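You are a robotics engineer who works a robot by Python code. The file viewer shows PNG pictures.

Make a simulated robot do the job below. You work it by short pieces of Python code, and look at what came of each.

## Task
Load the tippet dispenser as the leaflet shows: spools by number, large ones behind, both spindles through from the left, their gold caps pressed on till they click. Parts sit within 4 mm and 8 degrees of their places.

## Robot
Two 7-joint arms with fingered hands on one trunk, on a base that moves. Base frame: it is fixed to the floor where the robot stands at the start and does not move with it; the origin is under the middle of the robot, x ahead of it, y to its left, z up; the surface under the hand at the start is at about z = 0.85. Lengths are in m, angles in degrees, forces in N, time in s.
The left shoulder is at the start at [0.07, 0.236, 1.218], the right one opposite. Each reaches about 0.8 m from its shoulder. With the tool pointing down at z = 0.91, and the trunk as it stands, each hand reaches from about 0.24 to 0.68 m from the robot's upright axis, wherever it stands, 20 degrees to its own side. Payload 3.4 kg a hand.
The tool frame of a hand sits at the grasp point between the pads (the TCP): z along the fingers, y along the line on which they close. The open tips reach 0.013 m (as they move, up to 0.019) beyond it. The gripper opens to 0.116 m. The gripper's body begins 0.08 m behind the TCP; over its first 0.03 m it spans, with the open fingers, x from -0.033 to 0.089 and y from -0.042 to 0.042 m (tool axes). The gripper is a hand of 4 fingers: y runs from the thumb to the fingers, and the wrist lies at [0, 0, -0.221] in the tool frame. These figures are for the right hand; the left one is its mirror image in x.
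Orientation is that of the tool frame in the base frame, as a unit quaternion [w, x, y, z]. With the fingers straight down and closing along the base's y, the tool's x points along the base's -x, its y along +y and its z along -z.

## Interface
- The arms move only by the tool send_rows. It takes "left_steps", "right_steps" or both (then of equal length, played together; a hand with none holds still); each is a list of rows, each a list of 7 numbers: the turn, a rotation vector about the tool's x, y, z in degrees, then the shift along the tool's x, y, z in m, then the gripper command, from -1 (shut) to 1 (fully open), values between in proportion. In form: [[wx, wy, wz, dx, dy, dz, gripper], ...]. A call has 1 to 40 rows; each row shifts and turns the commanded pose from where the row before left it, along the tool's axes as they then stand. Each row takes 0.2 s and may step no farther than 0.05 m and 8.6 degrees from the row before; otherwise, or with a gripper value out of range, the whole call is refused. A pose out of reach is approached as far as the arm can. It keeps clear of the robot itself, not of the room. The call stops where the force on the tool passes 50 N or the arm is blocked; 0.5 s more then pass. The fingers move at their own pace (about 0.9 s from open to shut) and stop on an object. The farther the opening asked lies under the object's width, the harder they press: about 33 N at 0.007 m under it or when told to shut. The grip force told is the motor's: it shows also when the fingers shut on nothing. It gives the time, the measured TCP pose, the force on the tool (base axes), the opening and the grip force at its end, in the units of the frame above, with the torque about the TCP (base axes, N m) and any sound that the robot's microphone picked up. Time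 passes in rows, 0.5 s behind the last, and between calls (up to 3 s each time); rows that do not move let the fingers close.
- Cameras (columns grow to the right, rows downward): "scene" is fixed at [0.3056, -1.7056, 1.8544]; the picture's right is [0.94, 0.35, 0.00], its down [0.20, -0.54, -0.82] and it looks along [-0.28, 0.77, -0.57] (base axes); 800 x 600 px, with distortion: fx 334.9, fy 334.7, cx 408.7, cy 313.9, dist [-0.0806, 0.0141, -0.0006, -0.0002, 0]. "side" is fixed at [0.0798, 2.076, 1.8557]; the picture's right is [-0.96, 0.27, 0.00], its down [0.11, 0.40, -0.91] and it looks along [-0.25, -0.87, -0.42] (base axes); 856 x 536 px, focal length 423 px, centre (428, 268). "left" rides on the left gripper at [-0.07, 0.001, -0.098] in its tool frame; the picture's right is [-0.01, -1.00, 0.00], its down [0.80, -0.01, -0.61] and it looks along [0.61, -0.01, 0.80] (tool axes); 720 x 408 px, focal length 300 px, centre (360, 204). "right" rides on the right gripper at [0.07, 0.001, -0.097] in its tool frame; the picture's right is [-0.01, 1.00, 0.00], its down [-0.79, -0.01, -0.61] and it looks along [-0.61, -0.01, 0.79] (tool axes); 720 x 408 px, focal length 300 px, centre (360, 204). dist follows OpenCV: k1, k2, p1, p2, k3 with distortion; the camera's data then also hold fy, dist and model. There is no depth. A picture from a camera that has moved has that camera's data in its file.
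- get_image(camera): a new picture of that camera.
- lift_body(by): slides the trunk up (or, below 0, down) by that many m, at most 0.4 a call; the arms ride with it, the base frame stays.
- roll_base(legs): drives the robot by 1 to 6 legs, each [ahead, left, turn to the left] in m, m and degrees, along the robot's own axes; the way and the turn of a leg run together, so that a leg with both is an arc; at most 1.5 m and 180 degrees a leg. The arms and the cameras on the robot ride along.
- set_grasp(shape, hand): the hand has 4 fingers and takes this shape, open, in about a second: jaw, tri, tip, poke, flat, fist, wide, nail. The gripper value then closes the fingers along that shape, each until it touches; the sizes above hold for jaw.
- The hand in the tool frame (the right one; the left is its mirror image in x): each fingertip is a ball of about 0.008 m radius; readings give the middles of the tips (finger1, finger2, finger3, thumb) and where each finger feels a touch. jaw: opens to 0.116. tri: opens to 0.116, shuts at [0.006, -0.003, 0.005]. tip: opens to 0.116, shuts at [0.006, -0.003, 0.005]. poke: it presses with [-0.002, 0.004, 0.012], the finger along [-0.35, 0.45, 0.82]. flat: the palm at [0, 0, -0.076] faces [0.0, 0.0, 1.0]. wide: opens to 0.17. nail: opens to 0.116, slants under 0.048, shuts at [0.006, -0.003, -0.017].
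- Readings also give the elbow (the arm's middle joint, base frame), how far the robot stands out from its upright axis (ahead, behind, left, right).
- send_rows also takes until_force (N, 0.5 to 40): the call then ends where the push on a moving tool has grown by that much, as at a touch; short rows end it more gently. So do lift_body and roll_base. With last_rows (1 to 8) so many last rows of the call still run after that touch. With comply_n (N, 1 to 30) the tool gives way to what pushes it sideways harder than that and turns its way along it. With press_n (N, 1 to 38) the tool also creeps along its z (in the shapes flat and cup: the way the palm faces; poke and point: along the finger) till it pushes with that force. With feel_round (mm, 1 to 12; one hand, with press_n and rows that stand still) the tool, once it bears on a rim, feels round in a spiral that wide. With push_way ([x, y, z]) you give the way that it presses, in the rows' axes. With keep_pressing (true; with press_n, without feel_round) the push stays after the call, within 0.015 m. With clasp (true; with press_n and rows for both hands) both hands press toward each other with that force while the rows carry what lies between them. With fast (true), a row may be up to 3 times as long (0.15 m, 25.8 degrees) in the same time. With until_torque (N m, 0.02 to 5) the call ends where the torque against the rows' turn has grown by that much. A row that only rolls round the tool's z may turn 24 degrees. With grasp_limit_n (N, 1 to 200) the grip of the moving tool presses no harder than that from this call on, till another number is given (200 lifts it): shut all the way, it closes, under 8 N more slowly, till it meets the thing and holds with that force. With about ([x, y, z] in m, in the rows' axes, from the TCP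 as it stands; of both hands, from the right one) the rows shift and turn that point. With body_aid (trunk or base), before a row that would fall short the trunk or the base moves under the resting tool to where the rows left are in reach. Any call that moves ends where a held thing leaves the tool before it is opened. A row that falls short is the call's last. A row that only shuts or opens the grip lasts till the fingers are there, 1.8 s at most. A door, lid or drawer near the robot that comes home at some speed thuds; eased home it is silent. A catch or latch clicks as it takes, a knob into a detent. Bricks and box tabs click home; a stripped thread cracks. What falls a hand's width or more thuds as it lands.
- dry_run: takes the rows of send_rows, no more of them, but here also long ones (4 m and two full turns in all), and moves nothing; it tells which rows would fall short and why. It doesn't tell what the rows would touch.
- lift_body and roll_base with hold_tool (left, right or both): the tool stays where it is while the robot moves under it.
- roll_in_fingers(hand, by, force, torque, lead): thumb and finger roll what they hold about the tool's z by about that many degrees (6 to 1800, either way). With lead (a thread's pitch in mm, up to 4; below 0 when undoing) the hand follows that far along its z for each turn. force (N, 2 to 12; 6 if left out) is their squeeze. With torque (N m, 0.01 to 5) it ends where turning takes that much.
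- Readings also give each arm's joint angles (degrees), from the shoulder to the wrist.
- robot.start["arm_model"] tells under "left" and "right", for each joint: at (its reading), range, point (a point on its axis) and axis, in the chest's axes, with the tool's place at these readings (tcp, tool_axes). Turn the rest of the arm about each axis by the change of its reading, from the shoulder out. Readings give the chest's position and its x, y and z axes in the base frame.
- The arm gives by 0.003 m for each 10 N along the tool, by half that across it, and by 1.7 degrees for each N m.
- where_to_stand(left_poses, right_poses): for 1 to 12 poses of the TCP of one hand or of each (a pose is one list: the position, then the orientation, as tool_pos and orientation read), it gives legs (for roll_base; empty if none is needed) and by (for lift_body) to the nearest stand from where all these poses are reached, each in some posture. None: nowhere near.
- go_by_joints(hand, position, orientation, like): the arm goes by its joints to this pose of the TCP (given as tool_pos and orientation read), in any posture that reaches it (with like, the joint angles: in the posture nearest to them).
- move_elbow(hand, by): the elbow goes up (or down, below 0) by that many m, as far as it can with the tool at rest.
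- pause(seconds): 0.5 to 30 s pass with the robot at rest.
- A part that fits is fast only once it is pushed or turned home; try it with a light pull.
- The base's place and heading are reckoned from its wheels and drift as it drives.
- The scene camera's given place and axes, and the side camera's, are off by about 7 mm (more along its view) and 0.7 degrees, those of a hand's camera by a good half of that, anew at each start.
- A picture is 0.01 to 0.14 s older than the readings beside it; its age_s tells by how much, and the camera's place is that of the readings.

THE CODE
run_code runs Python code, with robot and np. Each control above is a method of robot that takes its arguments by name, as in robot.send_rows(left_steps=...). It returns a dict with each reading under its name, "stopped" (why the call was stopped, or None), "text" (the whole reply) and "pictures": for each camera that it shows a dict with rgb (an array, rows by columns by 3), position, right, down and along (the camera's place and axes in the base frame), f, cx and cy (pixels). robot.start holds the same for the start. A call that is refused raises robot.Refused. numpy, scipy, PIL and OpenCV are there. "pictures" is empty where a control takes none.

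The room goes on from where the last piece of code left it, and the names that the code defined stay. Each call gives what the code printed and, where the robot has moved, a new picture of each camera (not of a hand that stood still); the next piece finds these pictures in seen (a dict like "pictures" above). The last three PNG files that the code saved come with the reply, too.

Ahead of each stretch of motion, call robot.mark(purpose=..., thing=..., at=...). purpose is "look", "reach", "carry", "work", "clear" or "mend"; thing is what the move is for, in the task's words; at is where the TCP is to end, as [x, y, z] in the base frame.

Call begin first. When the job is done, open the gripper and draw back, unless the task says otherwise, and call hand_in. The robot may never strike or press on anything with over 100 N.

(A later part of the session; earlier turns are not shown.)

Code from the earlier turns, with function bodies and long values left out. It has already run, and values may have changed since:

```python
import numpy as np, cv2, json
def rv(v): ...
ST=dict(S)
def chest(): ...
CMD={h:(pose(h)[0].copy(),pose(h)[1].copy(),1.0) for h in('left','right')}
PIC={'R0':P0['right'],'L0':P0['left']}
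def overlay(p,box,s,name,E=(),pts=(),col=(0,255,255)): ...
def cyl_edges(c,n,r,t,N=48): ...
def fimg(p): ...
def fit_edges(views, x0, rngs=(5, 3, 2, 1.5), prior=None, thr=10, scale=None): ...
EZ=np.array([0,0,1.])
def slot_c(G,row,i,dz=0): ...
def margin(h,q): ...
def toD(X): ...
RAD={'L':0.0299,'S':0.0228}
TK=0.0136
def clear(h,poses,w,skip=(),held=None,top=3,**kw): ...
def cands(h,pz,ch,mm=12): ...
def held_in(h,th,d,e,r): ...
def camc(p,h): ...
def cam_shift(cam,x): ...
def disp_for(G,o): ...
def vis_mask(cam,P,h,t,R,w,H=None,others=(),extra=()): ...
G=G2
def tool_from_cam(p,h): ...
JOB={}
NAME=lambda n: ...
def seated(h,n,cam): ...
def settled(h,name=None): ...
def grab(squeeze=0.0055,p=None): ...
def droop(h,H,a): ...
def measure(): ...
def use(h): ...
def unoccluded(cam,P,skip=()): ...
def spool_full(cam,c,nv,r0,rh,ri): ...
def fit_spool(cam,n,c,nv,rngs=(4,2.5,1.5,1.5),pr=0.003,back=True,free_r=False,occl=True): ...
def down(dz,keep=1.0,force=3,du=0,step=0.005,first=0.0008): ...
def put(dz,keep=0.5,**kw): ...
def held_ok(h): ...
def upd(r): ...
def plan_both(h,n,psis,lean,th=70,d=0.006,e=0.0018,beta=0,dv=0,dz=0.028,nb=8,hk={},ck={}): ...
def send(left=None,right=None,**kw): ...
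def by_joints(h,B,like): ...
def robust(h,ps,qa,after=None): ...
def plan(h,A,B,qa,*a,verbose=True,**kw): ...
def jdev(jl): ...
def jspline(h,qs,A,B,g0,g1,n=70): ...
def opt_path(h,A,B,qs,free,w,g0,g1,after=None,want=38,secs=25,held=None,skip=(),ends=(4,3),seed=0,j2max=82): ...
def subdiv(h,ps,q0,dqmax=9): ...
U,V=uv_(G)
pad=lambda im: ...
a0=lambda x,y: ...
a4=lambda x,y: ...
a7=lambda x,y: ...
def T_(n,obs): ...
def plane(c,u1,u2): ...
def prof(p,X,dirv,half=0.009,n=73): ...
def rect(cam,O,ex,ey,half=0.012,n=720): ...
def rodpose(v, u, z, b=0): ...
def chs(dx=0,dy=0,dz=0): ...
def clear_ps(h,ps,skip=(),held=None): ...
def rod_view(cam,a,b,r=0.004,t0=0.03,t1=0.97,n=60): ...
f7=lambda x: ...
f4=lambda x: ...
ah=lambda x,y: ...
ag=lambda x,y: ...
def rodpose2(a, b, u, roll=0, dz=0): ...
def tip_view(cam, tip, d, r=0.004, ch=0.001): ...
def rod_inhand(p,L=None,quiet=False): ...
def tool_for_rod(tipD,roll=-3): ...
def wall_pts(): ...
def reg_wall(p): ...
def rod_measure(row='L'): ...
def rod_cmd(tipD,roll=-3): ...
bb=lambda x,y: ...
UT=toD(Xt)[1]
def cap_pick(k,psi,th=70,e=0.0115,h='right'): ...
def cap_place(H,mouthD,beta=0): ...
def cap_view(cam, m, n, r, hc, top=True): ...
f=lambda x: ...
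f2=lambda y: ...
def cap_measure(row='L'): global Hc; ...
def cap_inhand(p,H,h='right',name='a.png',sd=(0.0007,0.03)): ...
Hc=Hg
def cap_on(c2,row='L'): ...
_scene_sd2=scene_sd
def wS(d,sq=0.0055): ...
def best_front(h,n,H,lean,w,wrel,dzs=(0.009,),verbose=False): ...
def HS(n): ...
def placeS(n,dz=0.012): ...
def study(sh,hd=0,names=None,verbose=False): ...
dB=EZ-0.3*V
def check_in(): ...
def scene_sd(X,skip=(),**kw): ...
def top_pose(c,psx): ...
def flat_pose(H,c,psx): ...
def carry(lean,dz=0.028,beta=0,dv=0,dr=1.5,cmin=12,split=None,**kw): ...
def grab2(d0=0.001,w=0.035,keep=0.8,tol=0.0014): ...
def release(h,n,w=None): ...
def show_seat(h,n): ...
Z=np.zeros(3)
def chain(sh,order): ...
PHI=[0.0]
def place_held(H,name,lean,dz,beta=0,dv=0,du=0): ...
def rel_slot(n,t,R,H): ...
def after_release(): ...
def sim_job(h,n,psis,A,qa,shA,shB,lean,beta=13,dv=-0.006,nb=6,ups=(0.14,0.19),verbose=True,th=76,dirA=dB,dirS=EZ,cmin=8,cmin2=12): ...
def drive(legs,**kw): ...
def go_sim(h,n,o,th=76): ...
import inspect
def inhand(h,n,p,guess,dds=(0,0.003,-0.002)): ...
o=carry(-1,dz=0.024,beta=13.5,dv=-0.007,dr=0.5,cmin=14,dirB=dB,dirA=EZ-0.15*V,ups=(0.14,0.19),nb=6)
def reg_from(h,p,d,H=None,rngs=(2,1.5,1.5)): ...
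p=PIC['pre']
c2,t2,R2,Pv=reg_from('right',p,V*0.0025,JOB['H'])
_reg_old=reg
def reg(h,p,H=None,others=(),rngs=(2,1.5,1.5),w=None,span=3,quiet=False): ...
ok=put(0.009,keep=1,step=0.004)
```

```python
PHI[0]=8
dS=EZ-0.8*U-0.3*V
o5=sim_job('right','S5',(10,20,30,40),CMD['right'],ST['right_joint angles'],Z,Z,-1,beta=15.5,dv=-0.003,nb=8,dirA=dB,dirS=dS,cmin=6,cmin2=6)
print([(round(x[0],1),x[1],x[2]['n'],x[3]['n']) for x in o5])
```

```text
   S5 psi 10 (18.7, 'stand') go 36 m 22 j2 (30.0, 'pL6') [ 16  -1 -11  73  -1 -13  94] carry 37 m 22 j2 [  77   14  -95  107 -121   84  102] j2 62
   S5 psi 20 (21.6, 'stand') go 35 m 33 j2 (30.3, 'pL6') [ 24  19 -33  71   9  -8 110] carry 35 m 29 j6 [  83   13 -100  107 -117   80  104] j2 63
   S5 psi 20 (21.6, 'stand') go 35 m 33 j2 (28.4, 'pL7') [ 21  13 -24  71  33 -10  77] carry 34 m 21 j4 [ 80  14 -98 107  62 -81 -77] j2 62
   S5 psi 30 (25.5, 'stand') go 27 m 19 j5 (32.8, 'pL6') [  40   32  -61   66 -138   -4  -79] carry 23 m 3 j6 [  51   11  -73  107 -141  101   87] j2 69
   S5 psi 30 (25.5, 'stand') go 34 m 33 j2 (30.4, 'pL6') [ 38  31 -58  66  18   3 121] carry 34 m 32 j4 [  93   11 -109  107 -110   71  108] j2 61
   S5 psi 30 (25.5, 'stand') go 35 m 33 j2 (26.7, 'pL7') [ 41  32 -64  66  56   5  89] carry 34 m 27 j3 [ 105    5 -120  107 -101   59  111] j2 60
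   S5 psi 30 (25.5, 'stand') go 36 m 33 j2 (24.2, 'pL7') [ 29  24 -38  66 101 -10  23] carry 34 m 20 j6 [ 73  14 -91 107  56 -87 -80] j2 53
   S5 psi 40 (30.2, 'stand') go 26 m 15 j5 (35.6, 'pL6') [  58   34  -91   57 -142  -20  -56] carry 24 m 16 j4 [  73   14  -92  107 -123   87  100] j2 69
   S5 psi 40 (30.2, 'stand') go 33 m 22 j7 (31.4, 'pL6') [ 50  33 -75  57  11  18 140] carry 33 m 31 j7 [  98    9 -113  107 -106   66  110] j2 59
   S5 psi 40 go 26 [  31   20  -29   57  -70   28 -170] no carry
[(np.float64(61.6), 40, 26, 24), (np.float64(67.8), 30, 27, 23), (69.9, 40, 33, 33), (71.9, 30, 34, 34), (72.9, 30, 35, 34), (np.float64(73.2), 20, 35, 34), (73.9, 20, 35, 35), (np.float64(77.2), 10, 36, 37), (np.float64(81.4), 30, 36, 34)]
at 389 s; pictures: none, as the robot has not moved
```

```python
for o in o5[:4]:
    print(o[1],o[2]['n'],np.round(robust('right',o[2]['ps'],ST['right_joint angles'],None),4),np.round(robust('right',o[3]['ps'],o[2]['qend'],None),4))
res=[]
for d in (0.002,0.004):
  for w in (0.035,0.038):
    H=held_in('right',76.3,d,0.0018,RAD['S'])
    for phi in (0,4,8):
        PHI[0]=phi; best=[]
        for beta in (11,13,15,17,20):
            for dv in (0,-0.002,-0.004,-0.006):
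                B=place_held(H,'S5',-1,0.012,beta,dv); c=clear('right',[B],w,('S5',),top=3); c2_=clear('right',[B],0.057,('S5',),top=2)
                best.append((min(c[0][0],c2_[0][0]+1),beta,dv,c,c2_))
        best.sort(reverse=True); print(d,w,phi,best[0])
```

```text
40 26 [ 0.      2.     10.3357 38.0621] [ 0.     16.4188 12.4176  6.1492]
30 27 [ 0.0002 16.4617 22.4727 78.3783] [ 0.0061  2.     12.7498 29.5788]
40 33 [ 0.     16.1093  7.3465 30.1282] [ 0.     28.1071  7.7823 20.6172]
30 34 [ 0.     32.1497 15.2896 42.6206] [ 0.     26.6935  7.2795 23.398 ]
0.002 0.035 0 (-4.4, 20, -0.004, [(-4.4, 'pS6'), (-1.4, 'front'), (6.7, 'pS7')], [(3.2, 'front'), (5.2, 'rear')])
0.002 0.035 4 (-4.0, 15, -0.004, [(-4.0, 'pS6'), (3.3, 'front'), (7.5, 'rear')], [(2.8, 'rear'), (6.6, 'pS6')])
0.002 0.035 8 (-3.1, 20, -0.006, [(-3.1, 'pS6'), (4.3, 'front'), (8.3, 'pS7')], [(7.2, 'pS6'), (7.4, 'front')])
0.002 0.038 0 (-3.1, 20, -0.004, [(-3.1, 'pS6'), (-1.7, 'front'), (7.1, 'pS7')], [(3.2, 'front'), (5.2, 'rear')])
0.002 0.038 4 (-2.6, 15, -0.004, [(-2.6, 'pS6'), (3.3, 'front'), (6.9, 'rear')], [(2.8, 'rear'), (6.6, 'pS6')])
0.002 0.038 8 (-1.7, 20, -0.006, [(-1.7, 'pS6'), (4.2, 'front'), (8.7, 'pS7')], [(7.2, 'pS6'), (7.4, 'front')])
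0.004 0.035 0 (-4.0, 20, -0.004, [(-4.0, 'pS6'), (0.5, 'front'), (6.8, 'pS7')], [(4.5, 'front'), (6.1, 'rear')])
0.004 0.035 4 (-3.4, 15, -0.004, [(-3.4, 'pS6'), (5.3, 'front'), (7.9, 'pS7')], [(3.6, 'rear'), (7.0, 'pS6')])
0.004 0.035 8 (-2.2, 20, -0.006, [(-2.2, 'pS6'), (6.3, 'front'), (8.8, 'pS7')], [(7.8, 'pS6'), (8.3, 'rear')])
0.004 0.038 0 (-2.7, 20, -0.004, [(-2.7, 'pS6'), (0.3, 'front'), (7.2, 'pS7')], [(4.5, 'front'), (6.1, 'rear')])
0.004 0.038 4 (-2.0, 15, -0.004, [(-2.0, 'pS6'), (5.3, 'front'), (8.0, 'rear')], [(3.6, 'rear'), (7.0, 'pS6')])
0.004 0.038 8 (-0.9, 20, -0.006, [(-0.9, 'pS6'), (6.2, 'front'), (9.3, 'pS7')], [(7.8, 'pS6'), (8.3, 'rear')])
at 389 s; pictures: none, as the robot has not moved
```

```python
go_sim('right','S5',o5[0]); print(ST['right_joint angles'])
```

```text
(9.6, 'pS4', 0) (35.7, 'pL6', 0)
right t 394.3 stopped None pos [ 0.7199 -0.2427  0.9067] err mm [ 2.5 -0.6 -0.3] deg [0.1 0.3 0.2] F [0.5, 0.1, 0.0] open 0.0573 grip 0.0 q [59.8, 38.7, -90.1, 65.6, -142.4, -15.7, -55.6]
locate S5 [ 0.7229 -0.2369  0.862   0.0117] was [ 0.7237 -0.2368] 0.08 120
[59.8, 38.7, -90.1, 65.6, -142.4, -15.7, -55.6]
at 394 s; pictures: scene, right, side, a.png
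```

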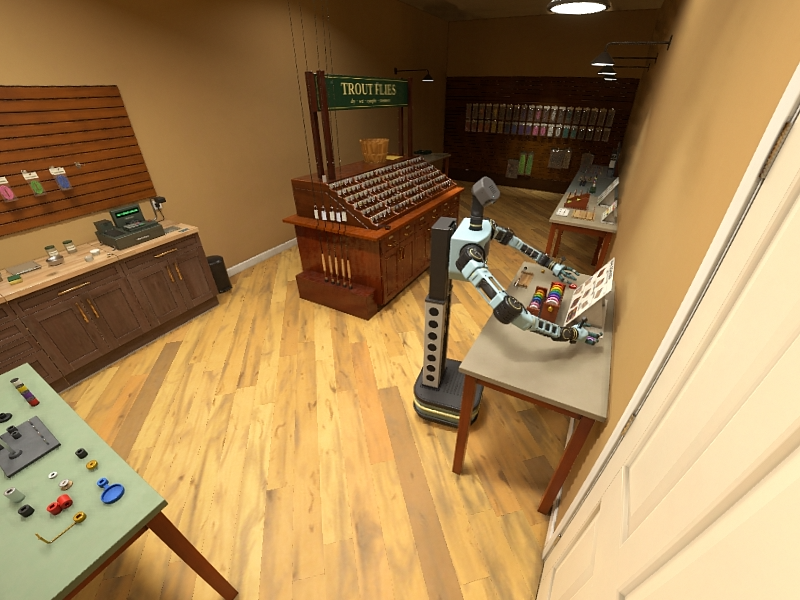

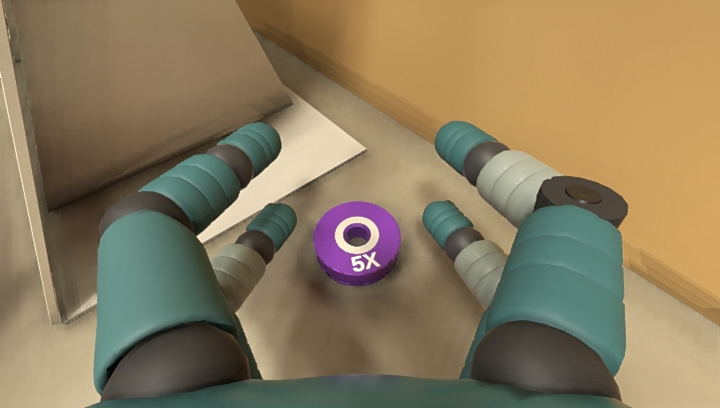

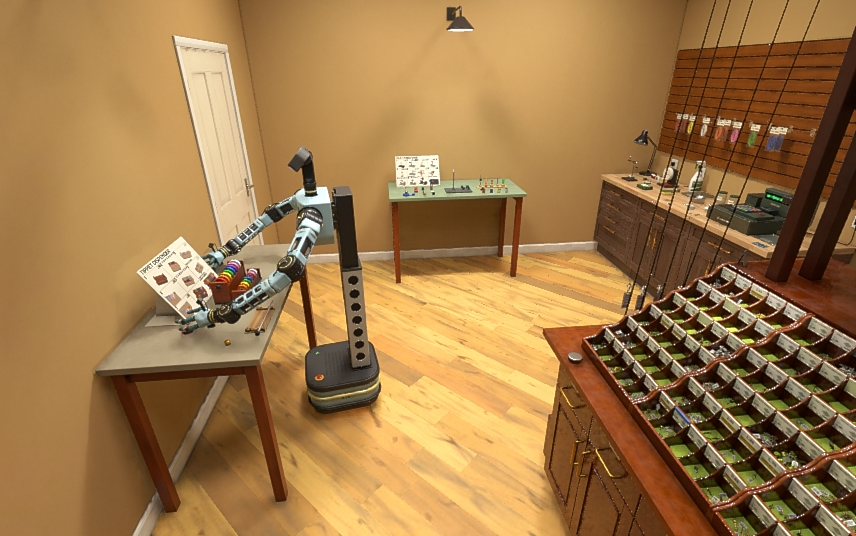

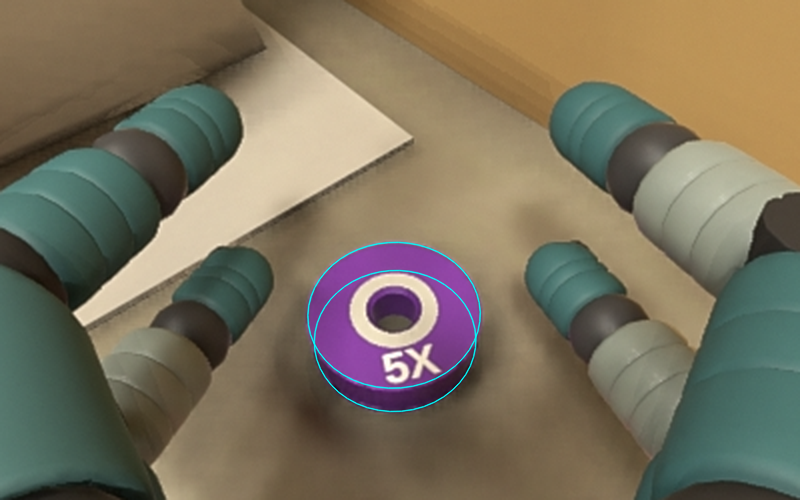

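```python
use('left'); print({k:v for k,v in JOB.items() if k in('h','n','psi','th','e')})
grab2(d0=0.0014,w=0.0355); print(held_ok('left'))
```

```text
{'h': 'left', 'n': 'S0', 'psi': -25, 'th': 76, 'e': 0.002}
locate S0 [0.6737 0.3178 0.8631 0.0117] was [0.6737 0.3173] 0.12 121
hover true-aim mm [1.4 0.7 0.5]
left t 395.6 stopped None pos [0.6721 0.32   0.8775] err mm [ 0.4  2.4 -0.4] deg [ 0.  -0.3 -0.4] F [1.0, -1.0, -0.5] open 0.0566 grip 0.0 q [35.0, 55.1, -56.7, 50.7, 4.5, 35.9, 148.2]
in hand: th 77.3 side 0.3 d 0.0 e 1.6 y -0.8 fit 0.12/219
left t 397.8 stopped None pos [0.6737 0.3188 0.8763] err mm [ 2.   1.2 -1.6] deg [ 0.1 -0.2 -0.4] F [0.4, -1.1, -0.7] open 0.0368 grip 0.1 q [34.8, 55.2, -56.6, 51.2, 4.6, 35.5, 148.1]
   > left_touch: [-, [0.0187, 0.0223, 0.0047], [0.0193, -0.0222, 0.0051], -]
[[-0.0188, 0.0266, 0.0038], [0.0186, 0.0274, 0.0055], [0.0194, -0.0273, 0.0055], [-0.0194, -0.0259, 0.0047]]
in hand: th 77.4 side 0.1 d 0.7 e 1.7 y -0.0 fit 0.13/220
True
at 398 s; pictures: scene, left, side, a.png
```

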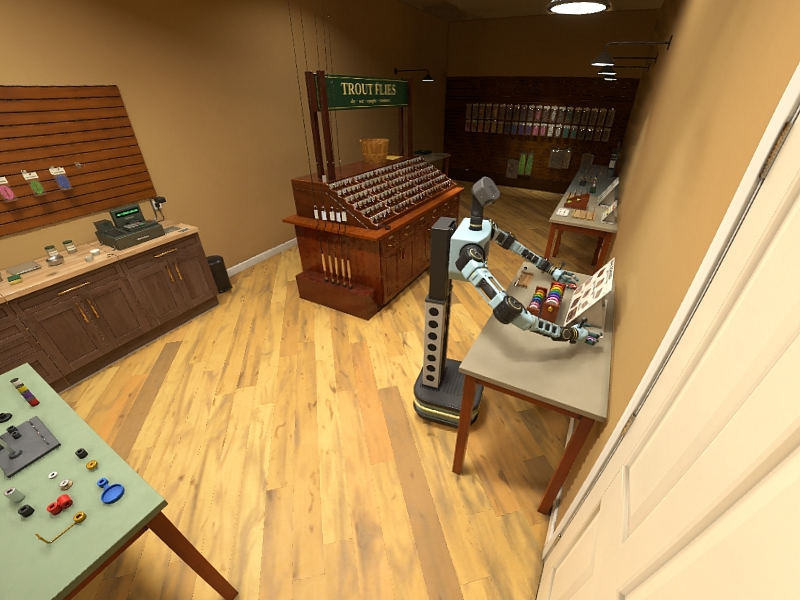

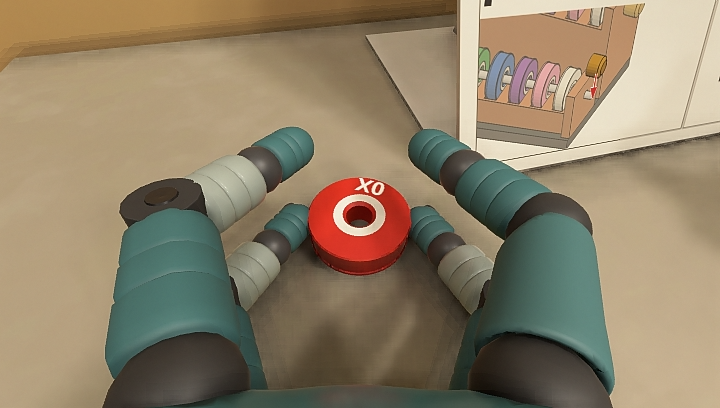

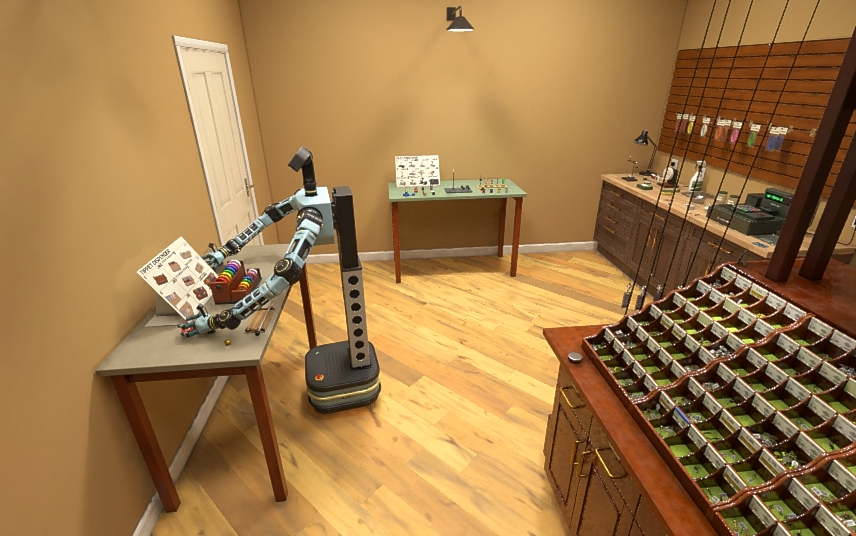

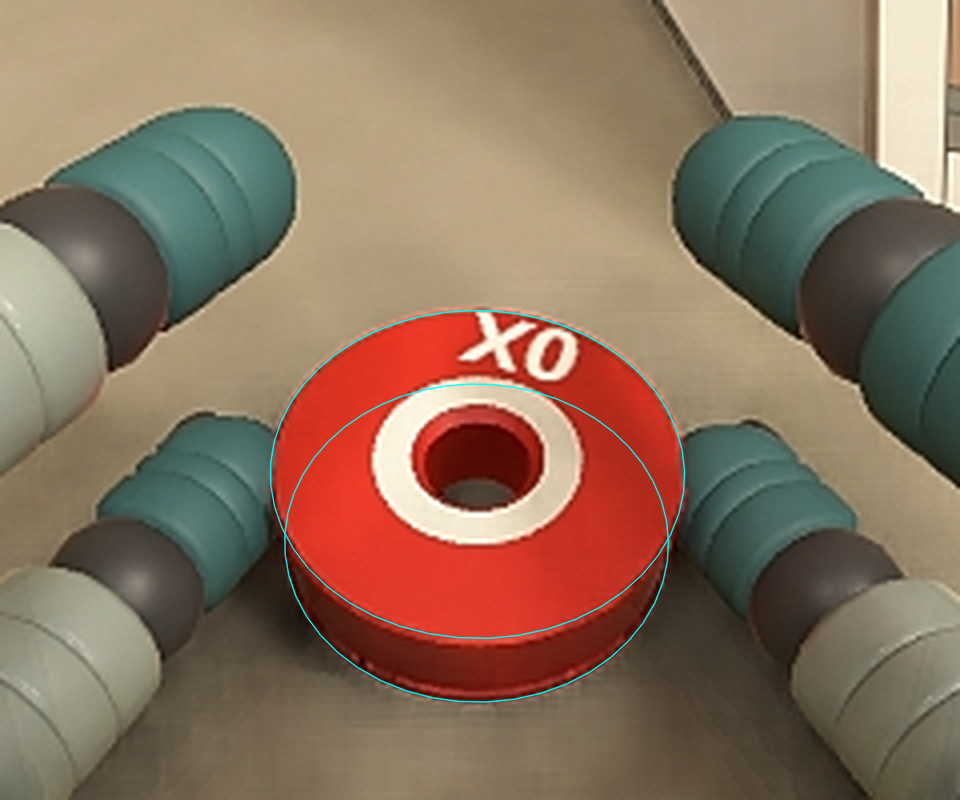

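```python
PHI[0]=0
H=JOB['H']
for beta in (16,18,20,22):
    for dv in (-0.003,-0.0045):
        B=place_held(H,'S0',1,0.009,beta,dv); print(beta,dv,clear('left',[B],0.0355,('S0',),top=3),clear('left',[B],0.057,('S0',),top=3))
```

```text
16 -0.003 [(-1.7, 'endR'), (3.7, 'endF'), (4.7, 'front')] [(-1.7, 'endR'), (3.9, 'endF'), (4.7, 'rear')]
16 -0.0045 [(-0.4, 'endR'), (3.7, 'endF'), (5.1, 'front')] [(-0.4, 'endR'), (3.7, 'endF'), (6.2, 'rear')]
18 -0.003 [(0.7, 'endR'), (3.7, 'endF'), (3.8, 'front')] [(0.5, 'endR'), (3.9, 'endF'), (6.0, 'rear')]
18 -0.0045 [(2.1, 'endR'), (3.7, 'endF'), (4.2, 'front')] [(2.0, 'endR'), (3.7, 'endF'), (7.5, 'rear')]
20 -0.003 [(2.9, 'front'), (3.2, 'endR'), (3.7, 'endF')] [(2.6, 'endR'), (3.9, 'endF'), (6.4, 'front')]
20 -0.0045 [(3.4, 'front'), (3.7, 'endF'), (4.5, 'endR')] [(3.7, 'endF'), (4.0, 'endR'), (7.7, 'front')]
22 -0.003 [(2.0, 'front'), (3.7, 'endF'), (5.6, 'endR')] [(3.9, 'endF'), (4.7, 'endR'), (5.4, 'front')]
22 -0.0045 [(2.5, 'front'), (3.7, 'endF'), (7.0, 'endR')] [(3.7, 'endF'), (6.2, 'endR'), (6.8, 'front')]
at 398 s; pictures: none, as the robot has not moved
```

```python
o=carry(1,dz=0.024,beta=20,dv=-0.0045,dr=0.5,cmin=6,dirA=EZ+0.4*U-0.5*V,dirB=dB,ups=(0.14,0.19),nb=6)
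print(o, ST['left_joint angles'])
```

```text
n 35 m 17 j4 rob (np.float64(0.0), 17, 8, 14) (-2.1, 'table') (23.1, 'endR') up 0.14 [  49   75  -64  125 -110   62   38]
   n 35 m 17 j4 rob (np.float64(0.0), 17, 7, 14) (-2.1, 'table') (22.7, 'endR') up 0.14 [  49   75  -64  125 -110   62   38]
left t 405.4 stopped None pos [0.475  0.1182 0.9261] err mm [-0.3 -1.1  0.1] deg [-0.2 -0.4 -0.4] F [0.1, 0.6, -0.3] open 0.0367 grip 0.1 q [42.2, 74.7, -57.0, 125.8, -110.1, 62.1, 36.8]
   > left_touch: [-, [0.0191, 0.0217, 0.005], [0.0182, -0.0223, 0.0054], -]
in hand: th 77.2 side 0.4 d 0.8 e 2.2 y -0.2 fit 0.12/189
reg shift(v,u,z) mm [ 0.8  0.1 -0.6] turn [0.2  0.   0.25] fit 0.27/101 of 102
spool vs seat (v, u of its foot, z) mm [-4.1 -0.7 24. ] tilt 0.5 yaw -0.5
true-aim (v,u,z) [ 0.3 -0.3  0. ]
[-0.0041 -0.0007  0.024 ] [42.2, 74.7, -57.0, 125.8, -110.1, 62.1, 36.8]
at 405 s; pictures: scene, left, side, a.png
```

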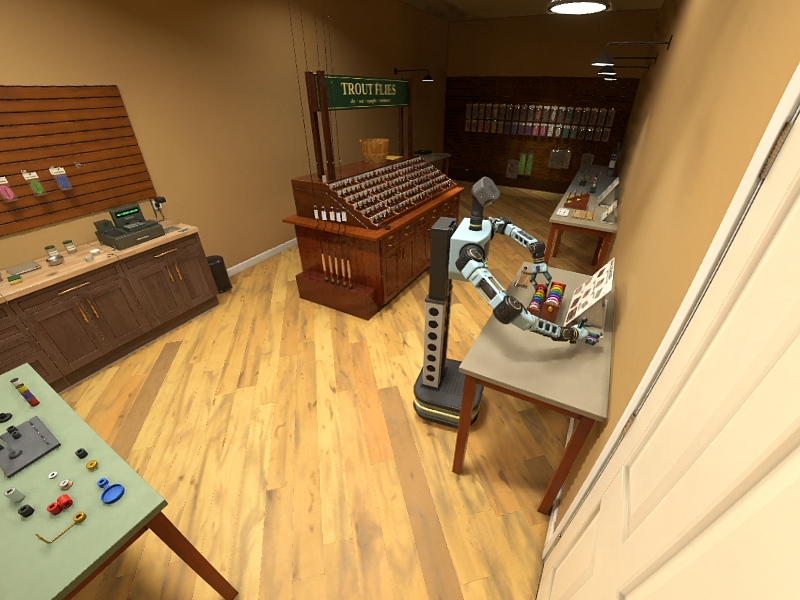

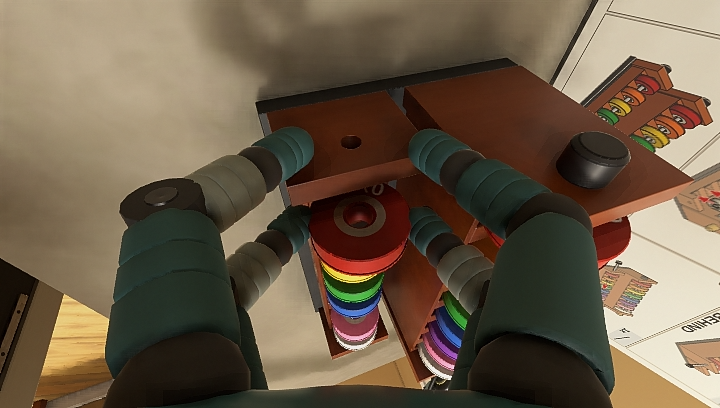

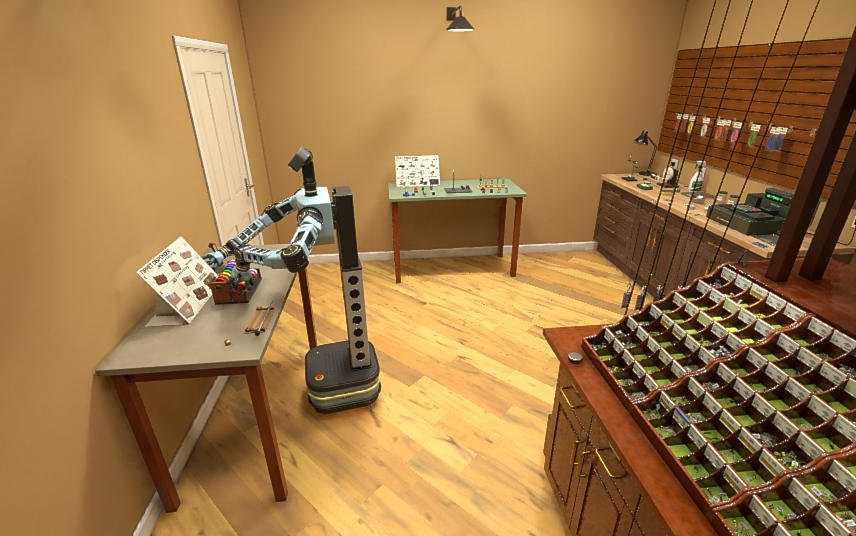

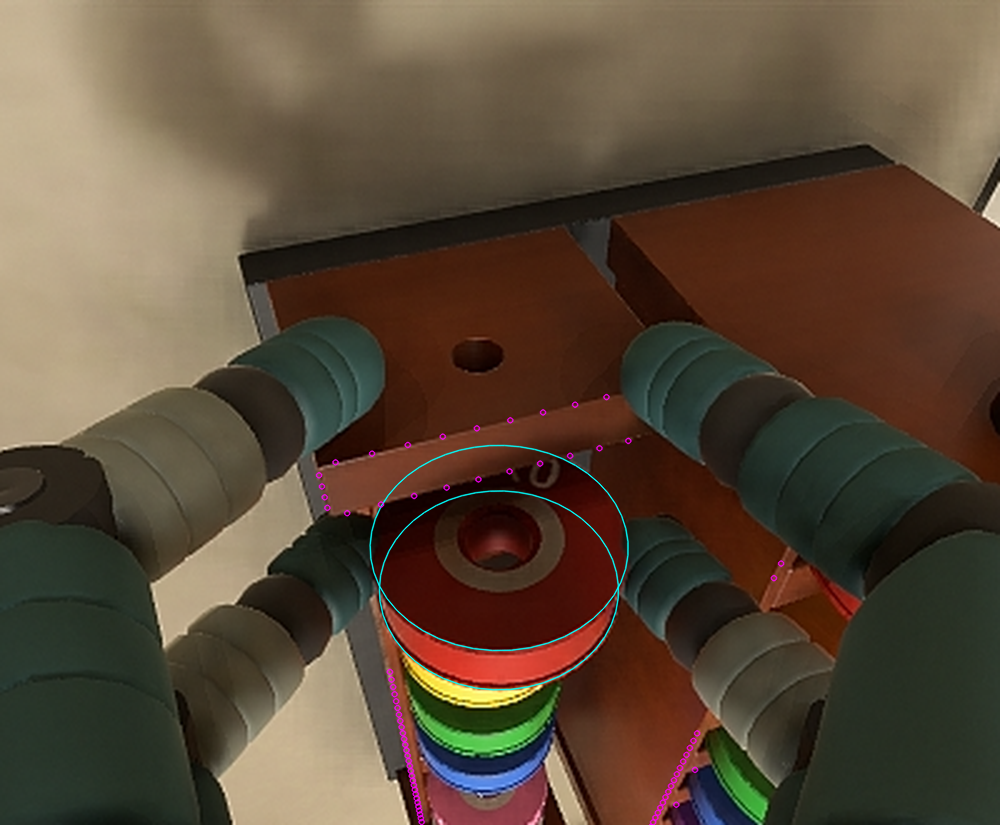

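```python
ok=put(0.009,keep=1,step=0.004); print(ok)
```

```text
clear [(3.5, 'endF'), (3.6, 'front'), (4.5, 'endR')] shift [ -0.3   0.9 -15.2]
left t 407.0 stopped None pos [0.4753 0.1193 0.9129] err mm [ 0.2 -0.9  2.1] deg [ 0.   0.1 -0.5] F [-0.4, -0.5, -0.5] open 0.0367 grip 0.0 q [41.0, 73.9, -57.9, 124.1, -110.7, 60.7, 35.4]
   > left_touch: [-, [0.019, 0.0216, 0.0053], [0.0186, -0.0219, 0.0047], -]
reg shift(v,u,z) mm [ 0.7 -1.2 -0.3] turn [-0.02  0.09  0.07] fit 0.15/83 of 89
spool vs seat (v, u of its foot, z) mm [-3.1 -0.1  9.9] tilt 0.2 yaw 0.3
slip in fingers (v,u,z) mm [ 0.  0. -0.] 0.34 66
left t 409.5 stopped None pos [0.4754 0.1195 0.913 ] err mm [ 0.3 -0.7  2.2] deg [ 0.1 -0.  -0.4] F [-0.1, 0.2, -0.5] open 0.0561 grip 0.1 q [41.0, 73.9, -57.9, 124.1, -110.7, 60.7, 35.5]
True
at 409 s; pictures: scene, left, side, a.png, b.png
```

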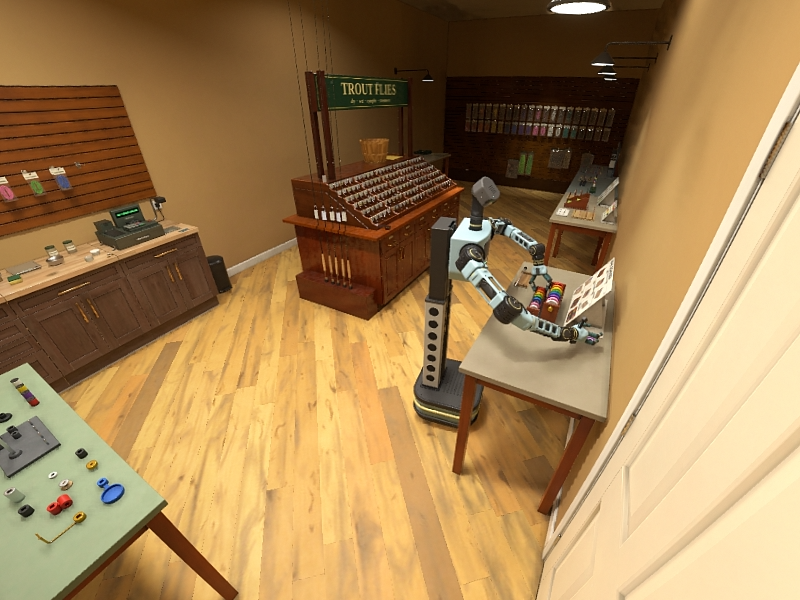

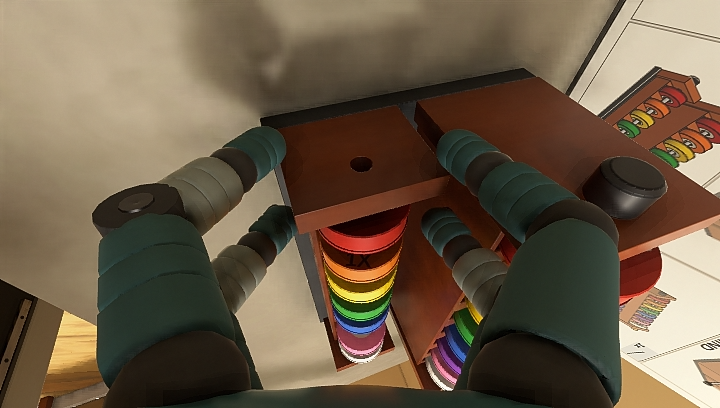

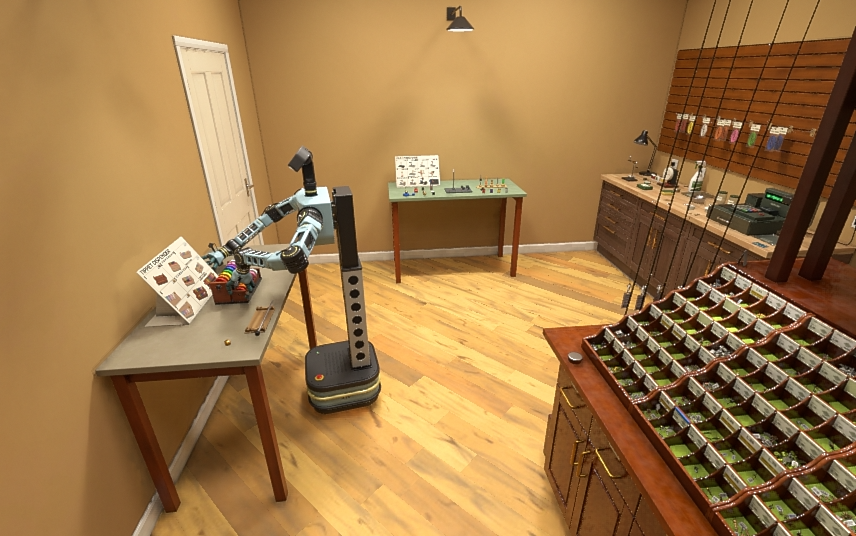

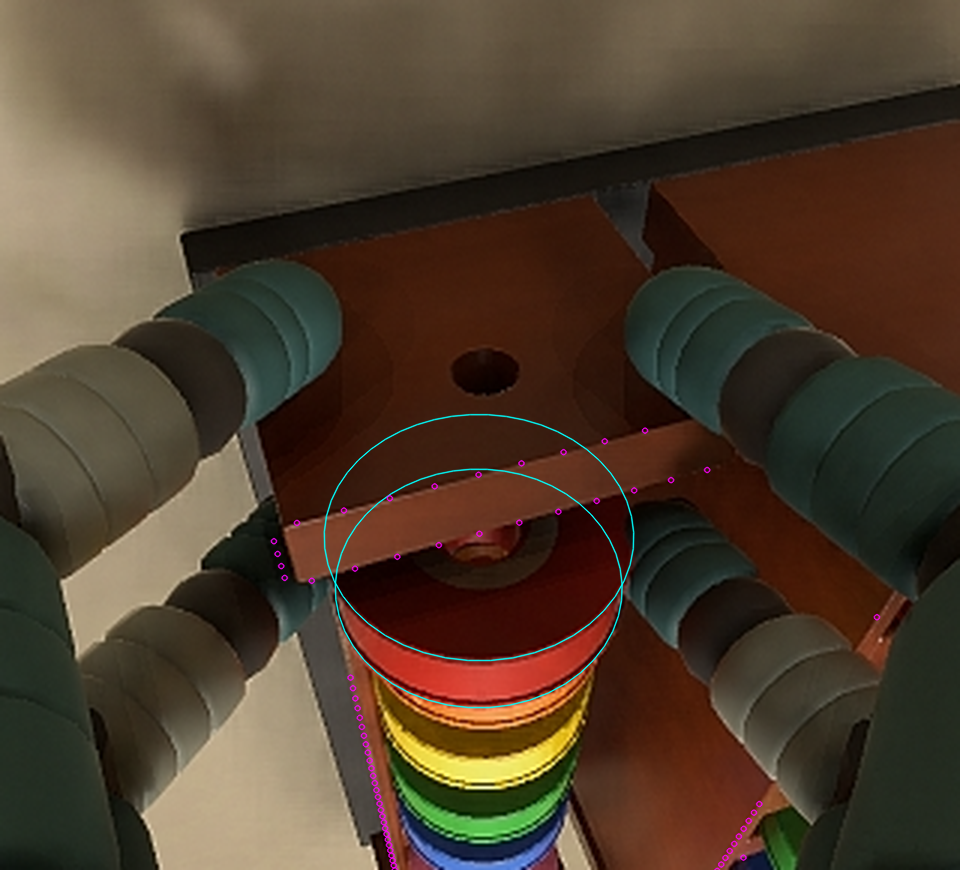

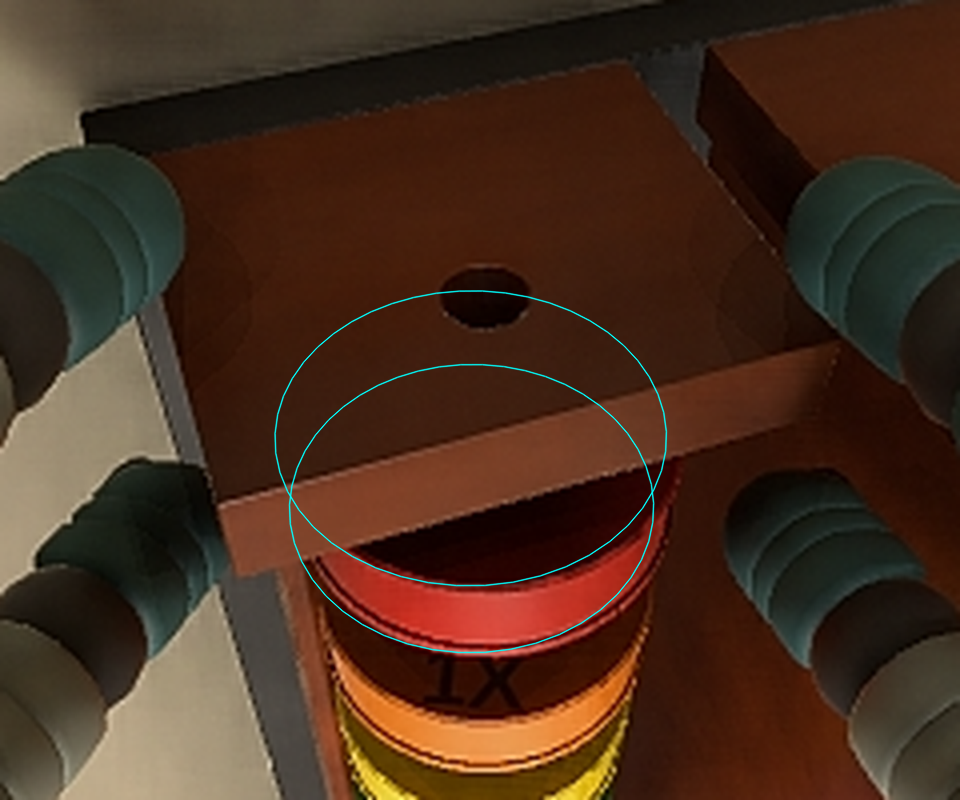

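```python
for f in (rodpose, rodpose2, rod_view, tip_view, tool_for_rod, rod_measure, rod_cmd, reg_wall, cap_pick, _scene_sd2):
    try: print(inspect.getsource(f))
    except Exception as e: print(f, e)
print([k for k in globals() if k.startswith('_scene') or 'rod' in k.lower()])
print(chest())
```

```text
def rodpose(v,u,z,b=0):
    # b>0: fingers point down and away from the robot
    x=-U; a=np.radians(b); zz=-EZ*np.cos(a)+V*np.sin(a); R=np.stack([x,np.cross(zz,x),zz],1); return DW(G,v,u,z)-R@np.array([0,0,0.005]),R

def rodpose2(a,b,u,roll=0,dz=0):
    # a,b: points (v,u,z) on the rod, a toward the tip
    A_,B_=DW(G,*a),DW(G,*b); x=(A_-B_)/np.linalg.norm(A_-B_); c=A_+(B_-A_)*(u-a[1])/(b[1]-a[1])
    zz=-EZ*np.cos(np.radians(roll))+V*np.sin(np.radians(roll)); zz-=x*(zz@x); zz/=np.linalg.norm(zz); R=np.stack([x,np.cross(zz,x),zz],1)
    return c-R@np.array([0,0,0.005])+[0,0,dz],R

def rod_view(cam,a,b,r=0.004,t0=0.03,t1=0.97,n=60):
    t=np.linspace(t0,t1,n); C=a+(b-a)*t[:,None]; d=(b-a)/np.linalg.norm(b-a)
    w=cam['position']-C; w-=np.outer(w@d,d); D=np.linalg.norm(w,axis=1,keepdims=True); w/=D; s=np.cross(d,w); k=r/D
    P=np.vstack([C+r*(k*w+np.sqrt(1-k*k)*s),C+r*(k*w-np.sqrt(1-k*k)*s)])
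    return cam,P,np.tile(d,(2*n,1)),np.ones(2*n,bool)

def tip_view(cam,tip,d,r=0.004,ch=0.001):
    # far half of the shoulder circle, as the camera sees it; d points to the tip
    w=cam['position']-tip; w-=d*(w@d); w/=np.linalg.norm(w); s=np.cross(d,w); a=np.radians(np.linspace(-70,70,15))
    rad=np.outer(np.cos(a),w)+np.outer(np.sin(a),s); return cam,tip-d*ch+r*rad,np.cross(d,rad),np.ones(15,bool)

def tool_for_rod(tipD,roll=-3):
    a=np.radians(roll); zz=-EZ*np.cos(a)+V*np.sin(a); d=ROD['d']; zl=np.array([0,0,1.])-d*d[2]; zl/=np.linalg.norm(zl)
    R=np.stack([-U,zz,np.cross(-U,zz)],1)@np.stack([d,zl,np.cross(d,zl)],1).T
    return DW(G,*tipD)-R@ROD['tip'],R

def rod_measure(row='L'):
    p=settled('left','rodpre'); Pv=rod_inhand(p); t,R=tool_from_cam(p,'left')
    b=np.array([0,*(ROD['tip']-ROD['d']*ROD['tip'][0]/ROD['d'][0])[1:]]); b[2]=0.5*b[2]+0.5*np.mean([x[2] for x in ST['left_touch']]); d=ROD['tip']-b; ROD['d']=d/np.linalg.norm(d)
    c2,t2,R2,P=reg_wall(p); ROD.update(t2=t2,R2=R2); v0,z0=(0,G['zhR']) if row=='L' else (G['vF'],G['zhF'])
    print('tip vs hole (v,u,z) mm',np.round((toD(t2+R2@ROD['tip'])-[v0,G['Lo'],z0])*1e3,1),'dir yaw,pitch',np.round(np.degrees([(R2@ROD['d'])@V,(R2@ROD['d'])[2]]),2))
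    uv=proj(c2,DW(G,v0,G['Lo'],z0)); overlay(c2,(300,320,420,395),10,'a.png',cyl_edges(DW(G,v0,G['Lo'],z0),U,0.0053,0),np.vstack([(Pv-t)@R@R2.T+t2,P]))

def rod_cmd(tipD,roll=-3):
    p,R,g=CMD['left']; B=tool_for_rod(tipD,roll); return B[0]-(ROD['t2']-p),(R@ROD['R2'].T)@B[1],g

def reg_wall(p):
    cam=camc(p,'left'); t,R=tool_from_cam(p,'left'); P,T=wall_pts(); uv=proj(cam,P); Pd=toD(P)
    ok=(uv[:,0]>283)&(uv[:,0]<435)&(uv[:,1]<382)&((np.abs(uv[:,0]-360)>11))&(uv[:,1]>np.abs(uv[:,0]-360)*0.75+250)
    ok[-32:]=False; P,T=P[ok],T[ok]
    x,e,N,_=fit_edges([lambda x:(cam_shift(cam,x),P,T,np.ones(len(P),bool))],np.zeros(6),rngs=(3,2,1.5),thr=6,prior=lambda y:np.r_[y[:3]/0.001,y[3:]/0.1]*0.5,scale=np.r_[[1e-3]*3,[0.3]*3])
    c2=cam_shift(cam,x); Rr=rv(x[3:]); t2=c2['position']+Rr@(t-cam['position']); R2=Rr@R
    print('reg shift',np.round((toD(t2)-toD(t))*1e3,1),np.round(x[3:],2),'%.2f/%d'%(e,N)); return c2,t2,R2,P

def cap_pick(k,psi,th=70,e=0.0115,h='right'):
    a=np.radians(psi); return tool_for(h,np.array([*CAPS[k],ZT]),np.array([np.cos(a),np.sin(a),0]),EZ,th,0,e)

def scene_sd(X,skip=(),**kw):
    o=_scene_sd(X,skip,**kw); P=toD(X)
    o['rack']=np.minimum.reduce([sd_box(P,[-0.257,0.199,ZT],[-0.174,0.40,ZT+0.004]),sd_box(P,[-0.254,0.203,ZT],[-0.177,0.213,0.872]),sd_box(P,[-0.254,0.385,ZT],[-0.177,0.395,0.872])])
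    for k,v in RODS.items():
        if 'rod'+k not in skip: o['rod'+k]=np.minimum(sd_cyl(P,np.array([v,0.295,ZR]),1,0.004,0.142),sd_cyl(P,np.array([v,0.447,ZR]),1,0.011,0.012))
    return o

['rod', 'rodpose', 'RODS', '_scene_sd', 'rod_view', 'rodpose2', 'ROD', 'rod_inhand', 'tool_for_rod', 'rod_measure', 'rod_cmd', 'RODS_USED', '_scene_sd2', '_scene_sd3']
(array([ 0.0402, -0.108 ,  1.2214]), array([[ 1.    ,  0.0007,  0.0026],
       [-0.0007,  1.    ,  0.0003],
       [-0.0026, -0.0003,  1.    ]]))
at 409 s; pictures: none, as the robot has not moved
```

```python
from PIL import Image
ps_=robot.get_image(camera='side')['pictures']['side']; pc_=robot.get_image(camera='scene')['pictures']['scene']
Image.fromarray(ps_['rgb'][200:536,60:420]).resize((1080,1008),Image.LANCZOS).save('a.png')
Image.fromarray(pc_['rgb'][160:520,380:660]).resize((840,1080),Image.LANCZOS).save('b.png')
```

```text
at 409 s; pictures: a.png, b.png
```

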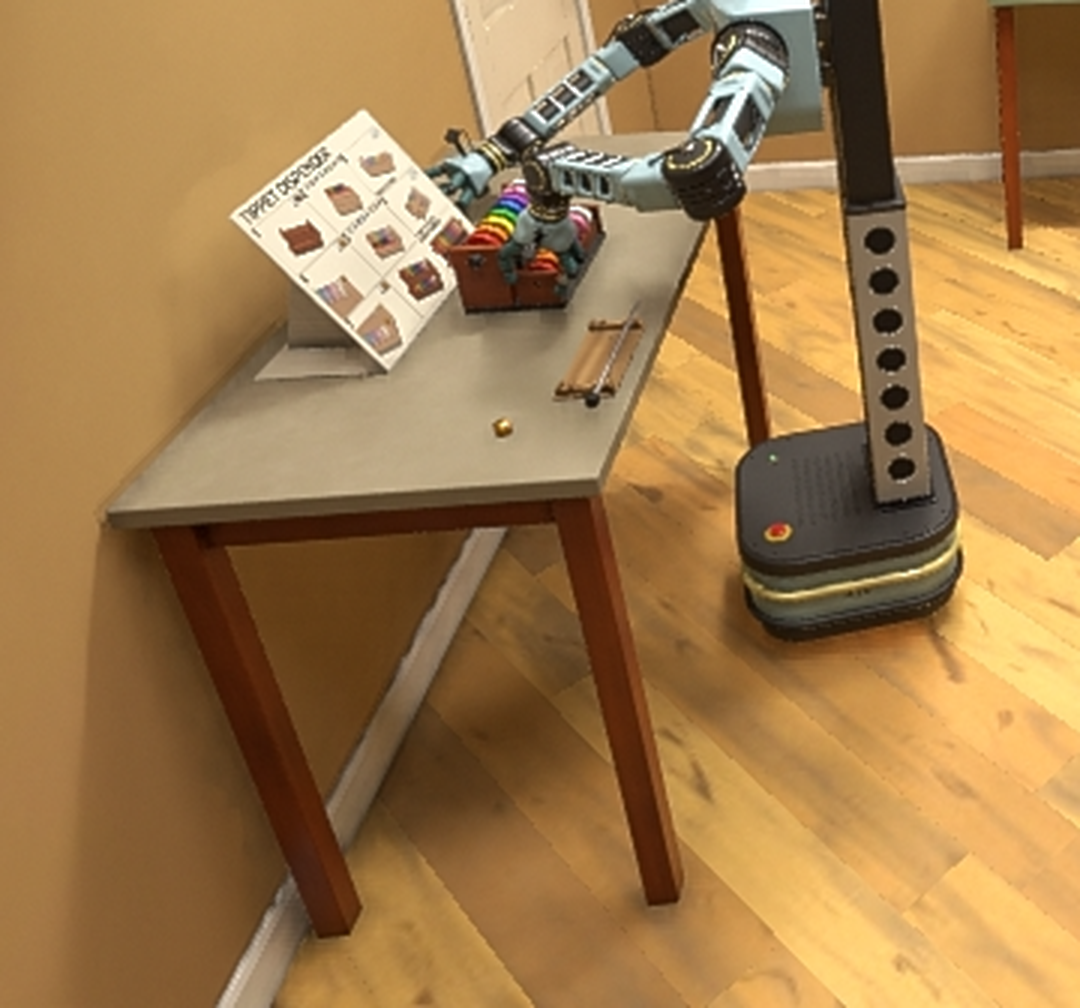

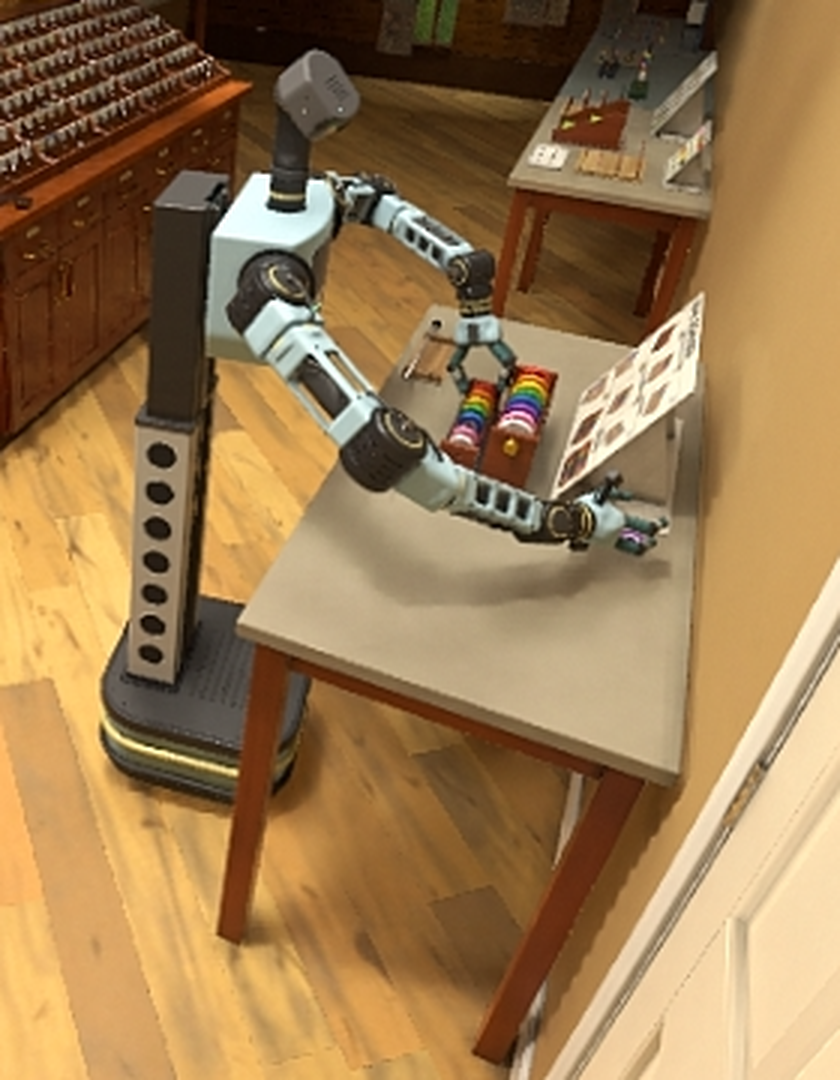

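```python
vF,zF=G['vF'],G['zhF']
Lp={'pick':rodpose(-0.2395,0.323,0.869,0),'entry':rodpose(vF,0.313,zF,-3),'mid':rodpose(vF,0.168,zF,-3),'back':rodpose(vF,0.338,zF,-3)}
c0,C0=chest()
def bestm(h,pz,ch,sel=None):
    Q=cands(h,pz,ch,3)
    if sel is not None and len(Q): Q=Q[sel(Q)]
    if not len(Q): return None,None
    m=margin(h,Q).min(1); return int(m.max()),np.round(Q[m.argmax()]).astype(int)
for dx in (0,-0.04):
  for y in (-0.109,0.15,0.2,0.25,0.3,0.35):
    ch=(c0+[dx,y+0.109,0],C0)
    print('dx',dx,'y',y,'L',[bestm('left',v,ch)[0] for v in Lp.values()],'R place',[bestm('right',cap_place(Hc,(vF,UT-0.009,zF),b),ch)[0] for b in (0,15)],'pick',[(ps,th,bestm('right',cap_pick('L',ps,th,0.011),ch)[0]) for ps in (30,50,70) for th in (70,)])
```

```text
dx 0 y -0.109 L [26, 37, 37, 37] R place [24, 14] pick [(30, 70, None), (50, 70, None), (70, 70, None)]
dx 0 y 0.15 L [10, 38, 36, 38] R place [31, 20] pick [(30, 70, None), (50, 70, None), (70, 70, None)]
dx 0 y 0.2 L [13, 38, None, 39] R place [38, 26] pick [(30, 70, None), (50, 70, None), (70, 70, None)]
dx 0 y 0.25 L [18, 38, None, 39] R place [46, 34] pick [(30, 70, None), (50, 70, None), (70, 70, 32)]
dx 0 y 0.3 L [25, 33, None, 37] R place [48, 44] pick [(30, 70, None), (50, 70, 17), (70, 70, 42)]
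dx 0 y 0.35 L [32, None, None, None] R place [42, 48] pick [(30, 70, 15), (50, 70, 22), (70, 70, 50)]
dx -0.04 y -0.109 L [34, 38, 39, 37] R place [33, 22] pick [(30, 70, None), (50, 70, None), (70, 70, None)]
dx -0.04 y 0.15 L [19, 39, 33, 38] R place [40, 28] pick [(30, 70, None), (50, 70, None), (70, 70, None)]
dx -0.04 y 0.2 L [22, 39, None, 38] R place [47, 34] pick [(30, 70, None), (50, 70, None), (70, 70, None)]
dx -0.04 y 0.25 L [26, 37, None, 38] R place [45, 42] pick [(30, 70, None), (50, 70, None), (70, 70, None)]
dx -0.04 y 0.3 L [32, None, None, 33] R place [44, 52] pick [(30, 70, None), (50, 70, 33), (70, 70, 39)]
dx -0.04 y 0.35 L [38, None, None, None] R place [40, 55] pick [(30, 70, 14), (50, 70, 34), (70, 70, 47)]
at 409 s; pictures: none, as the robot has not moved
```

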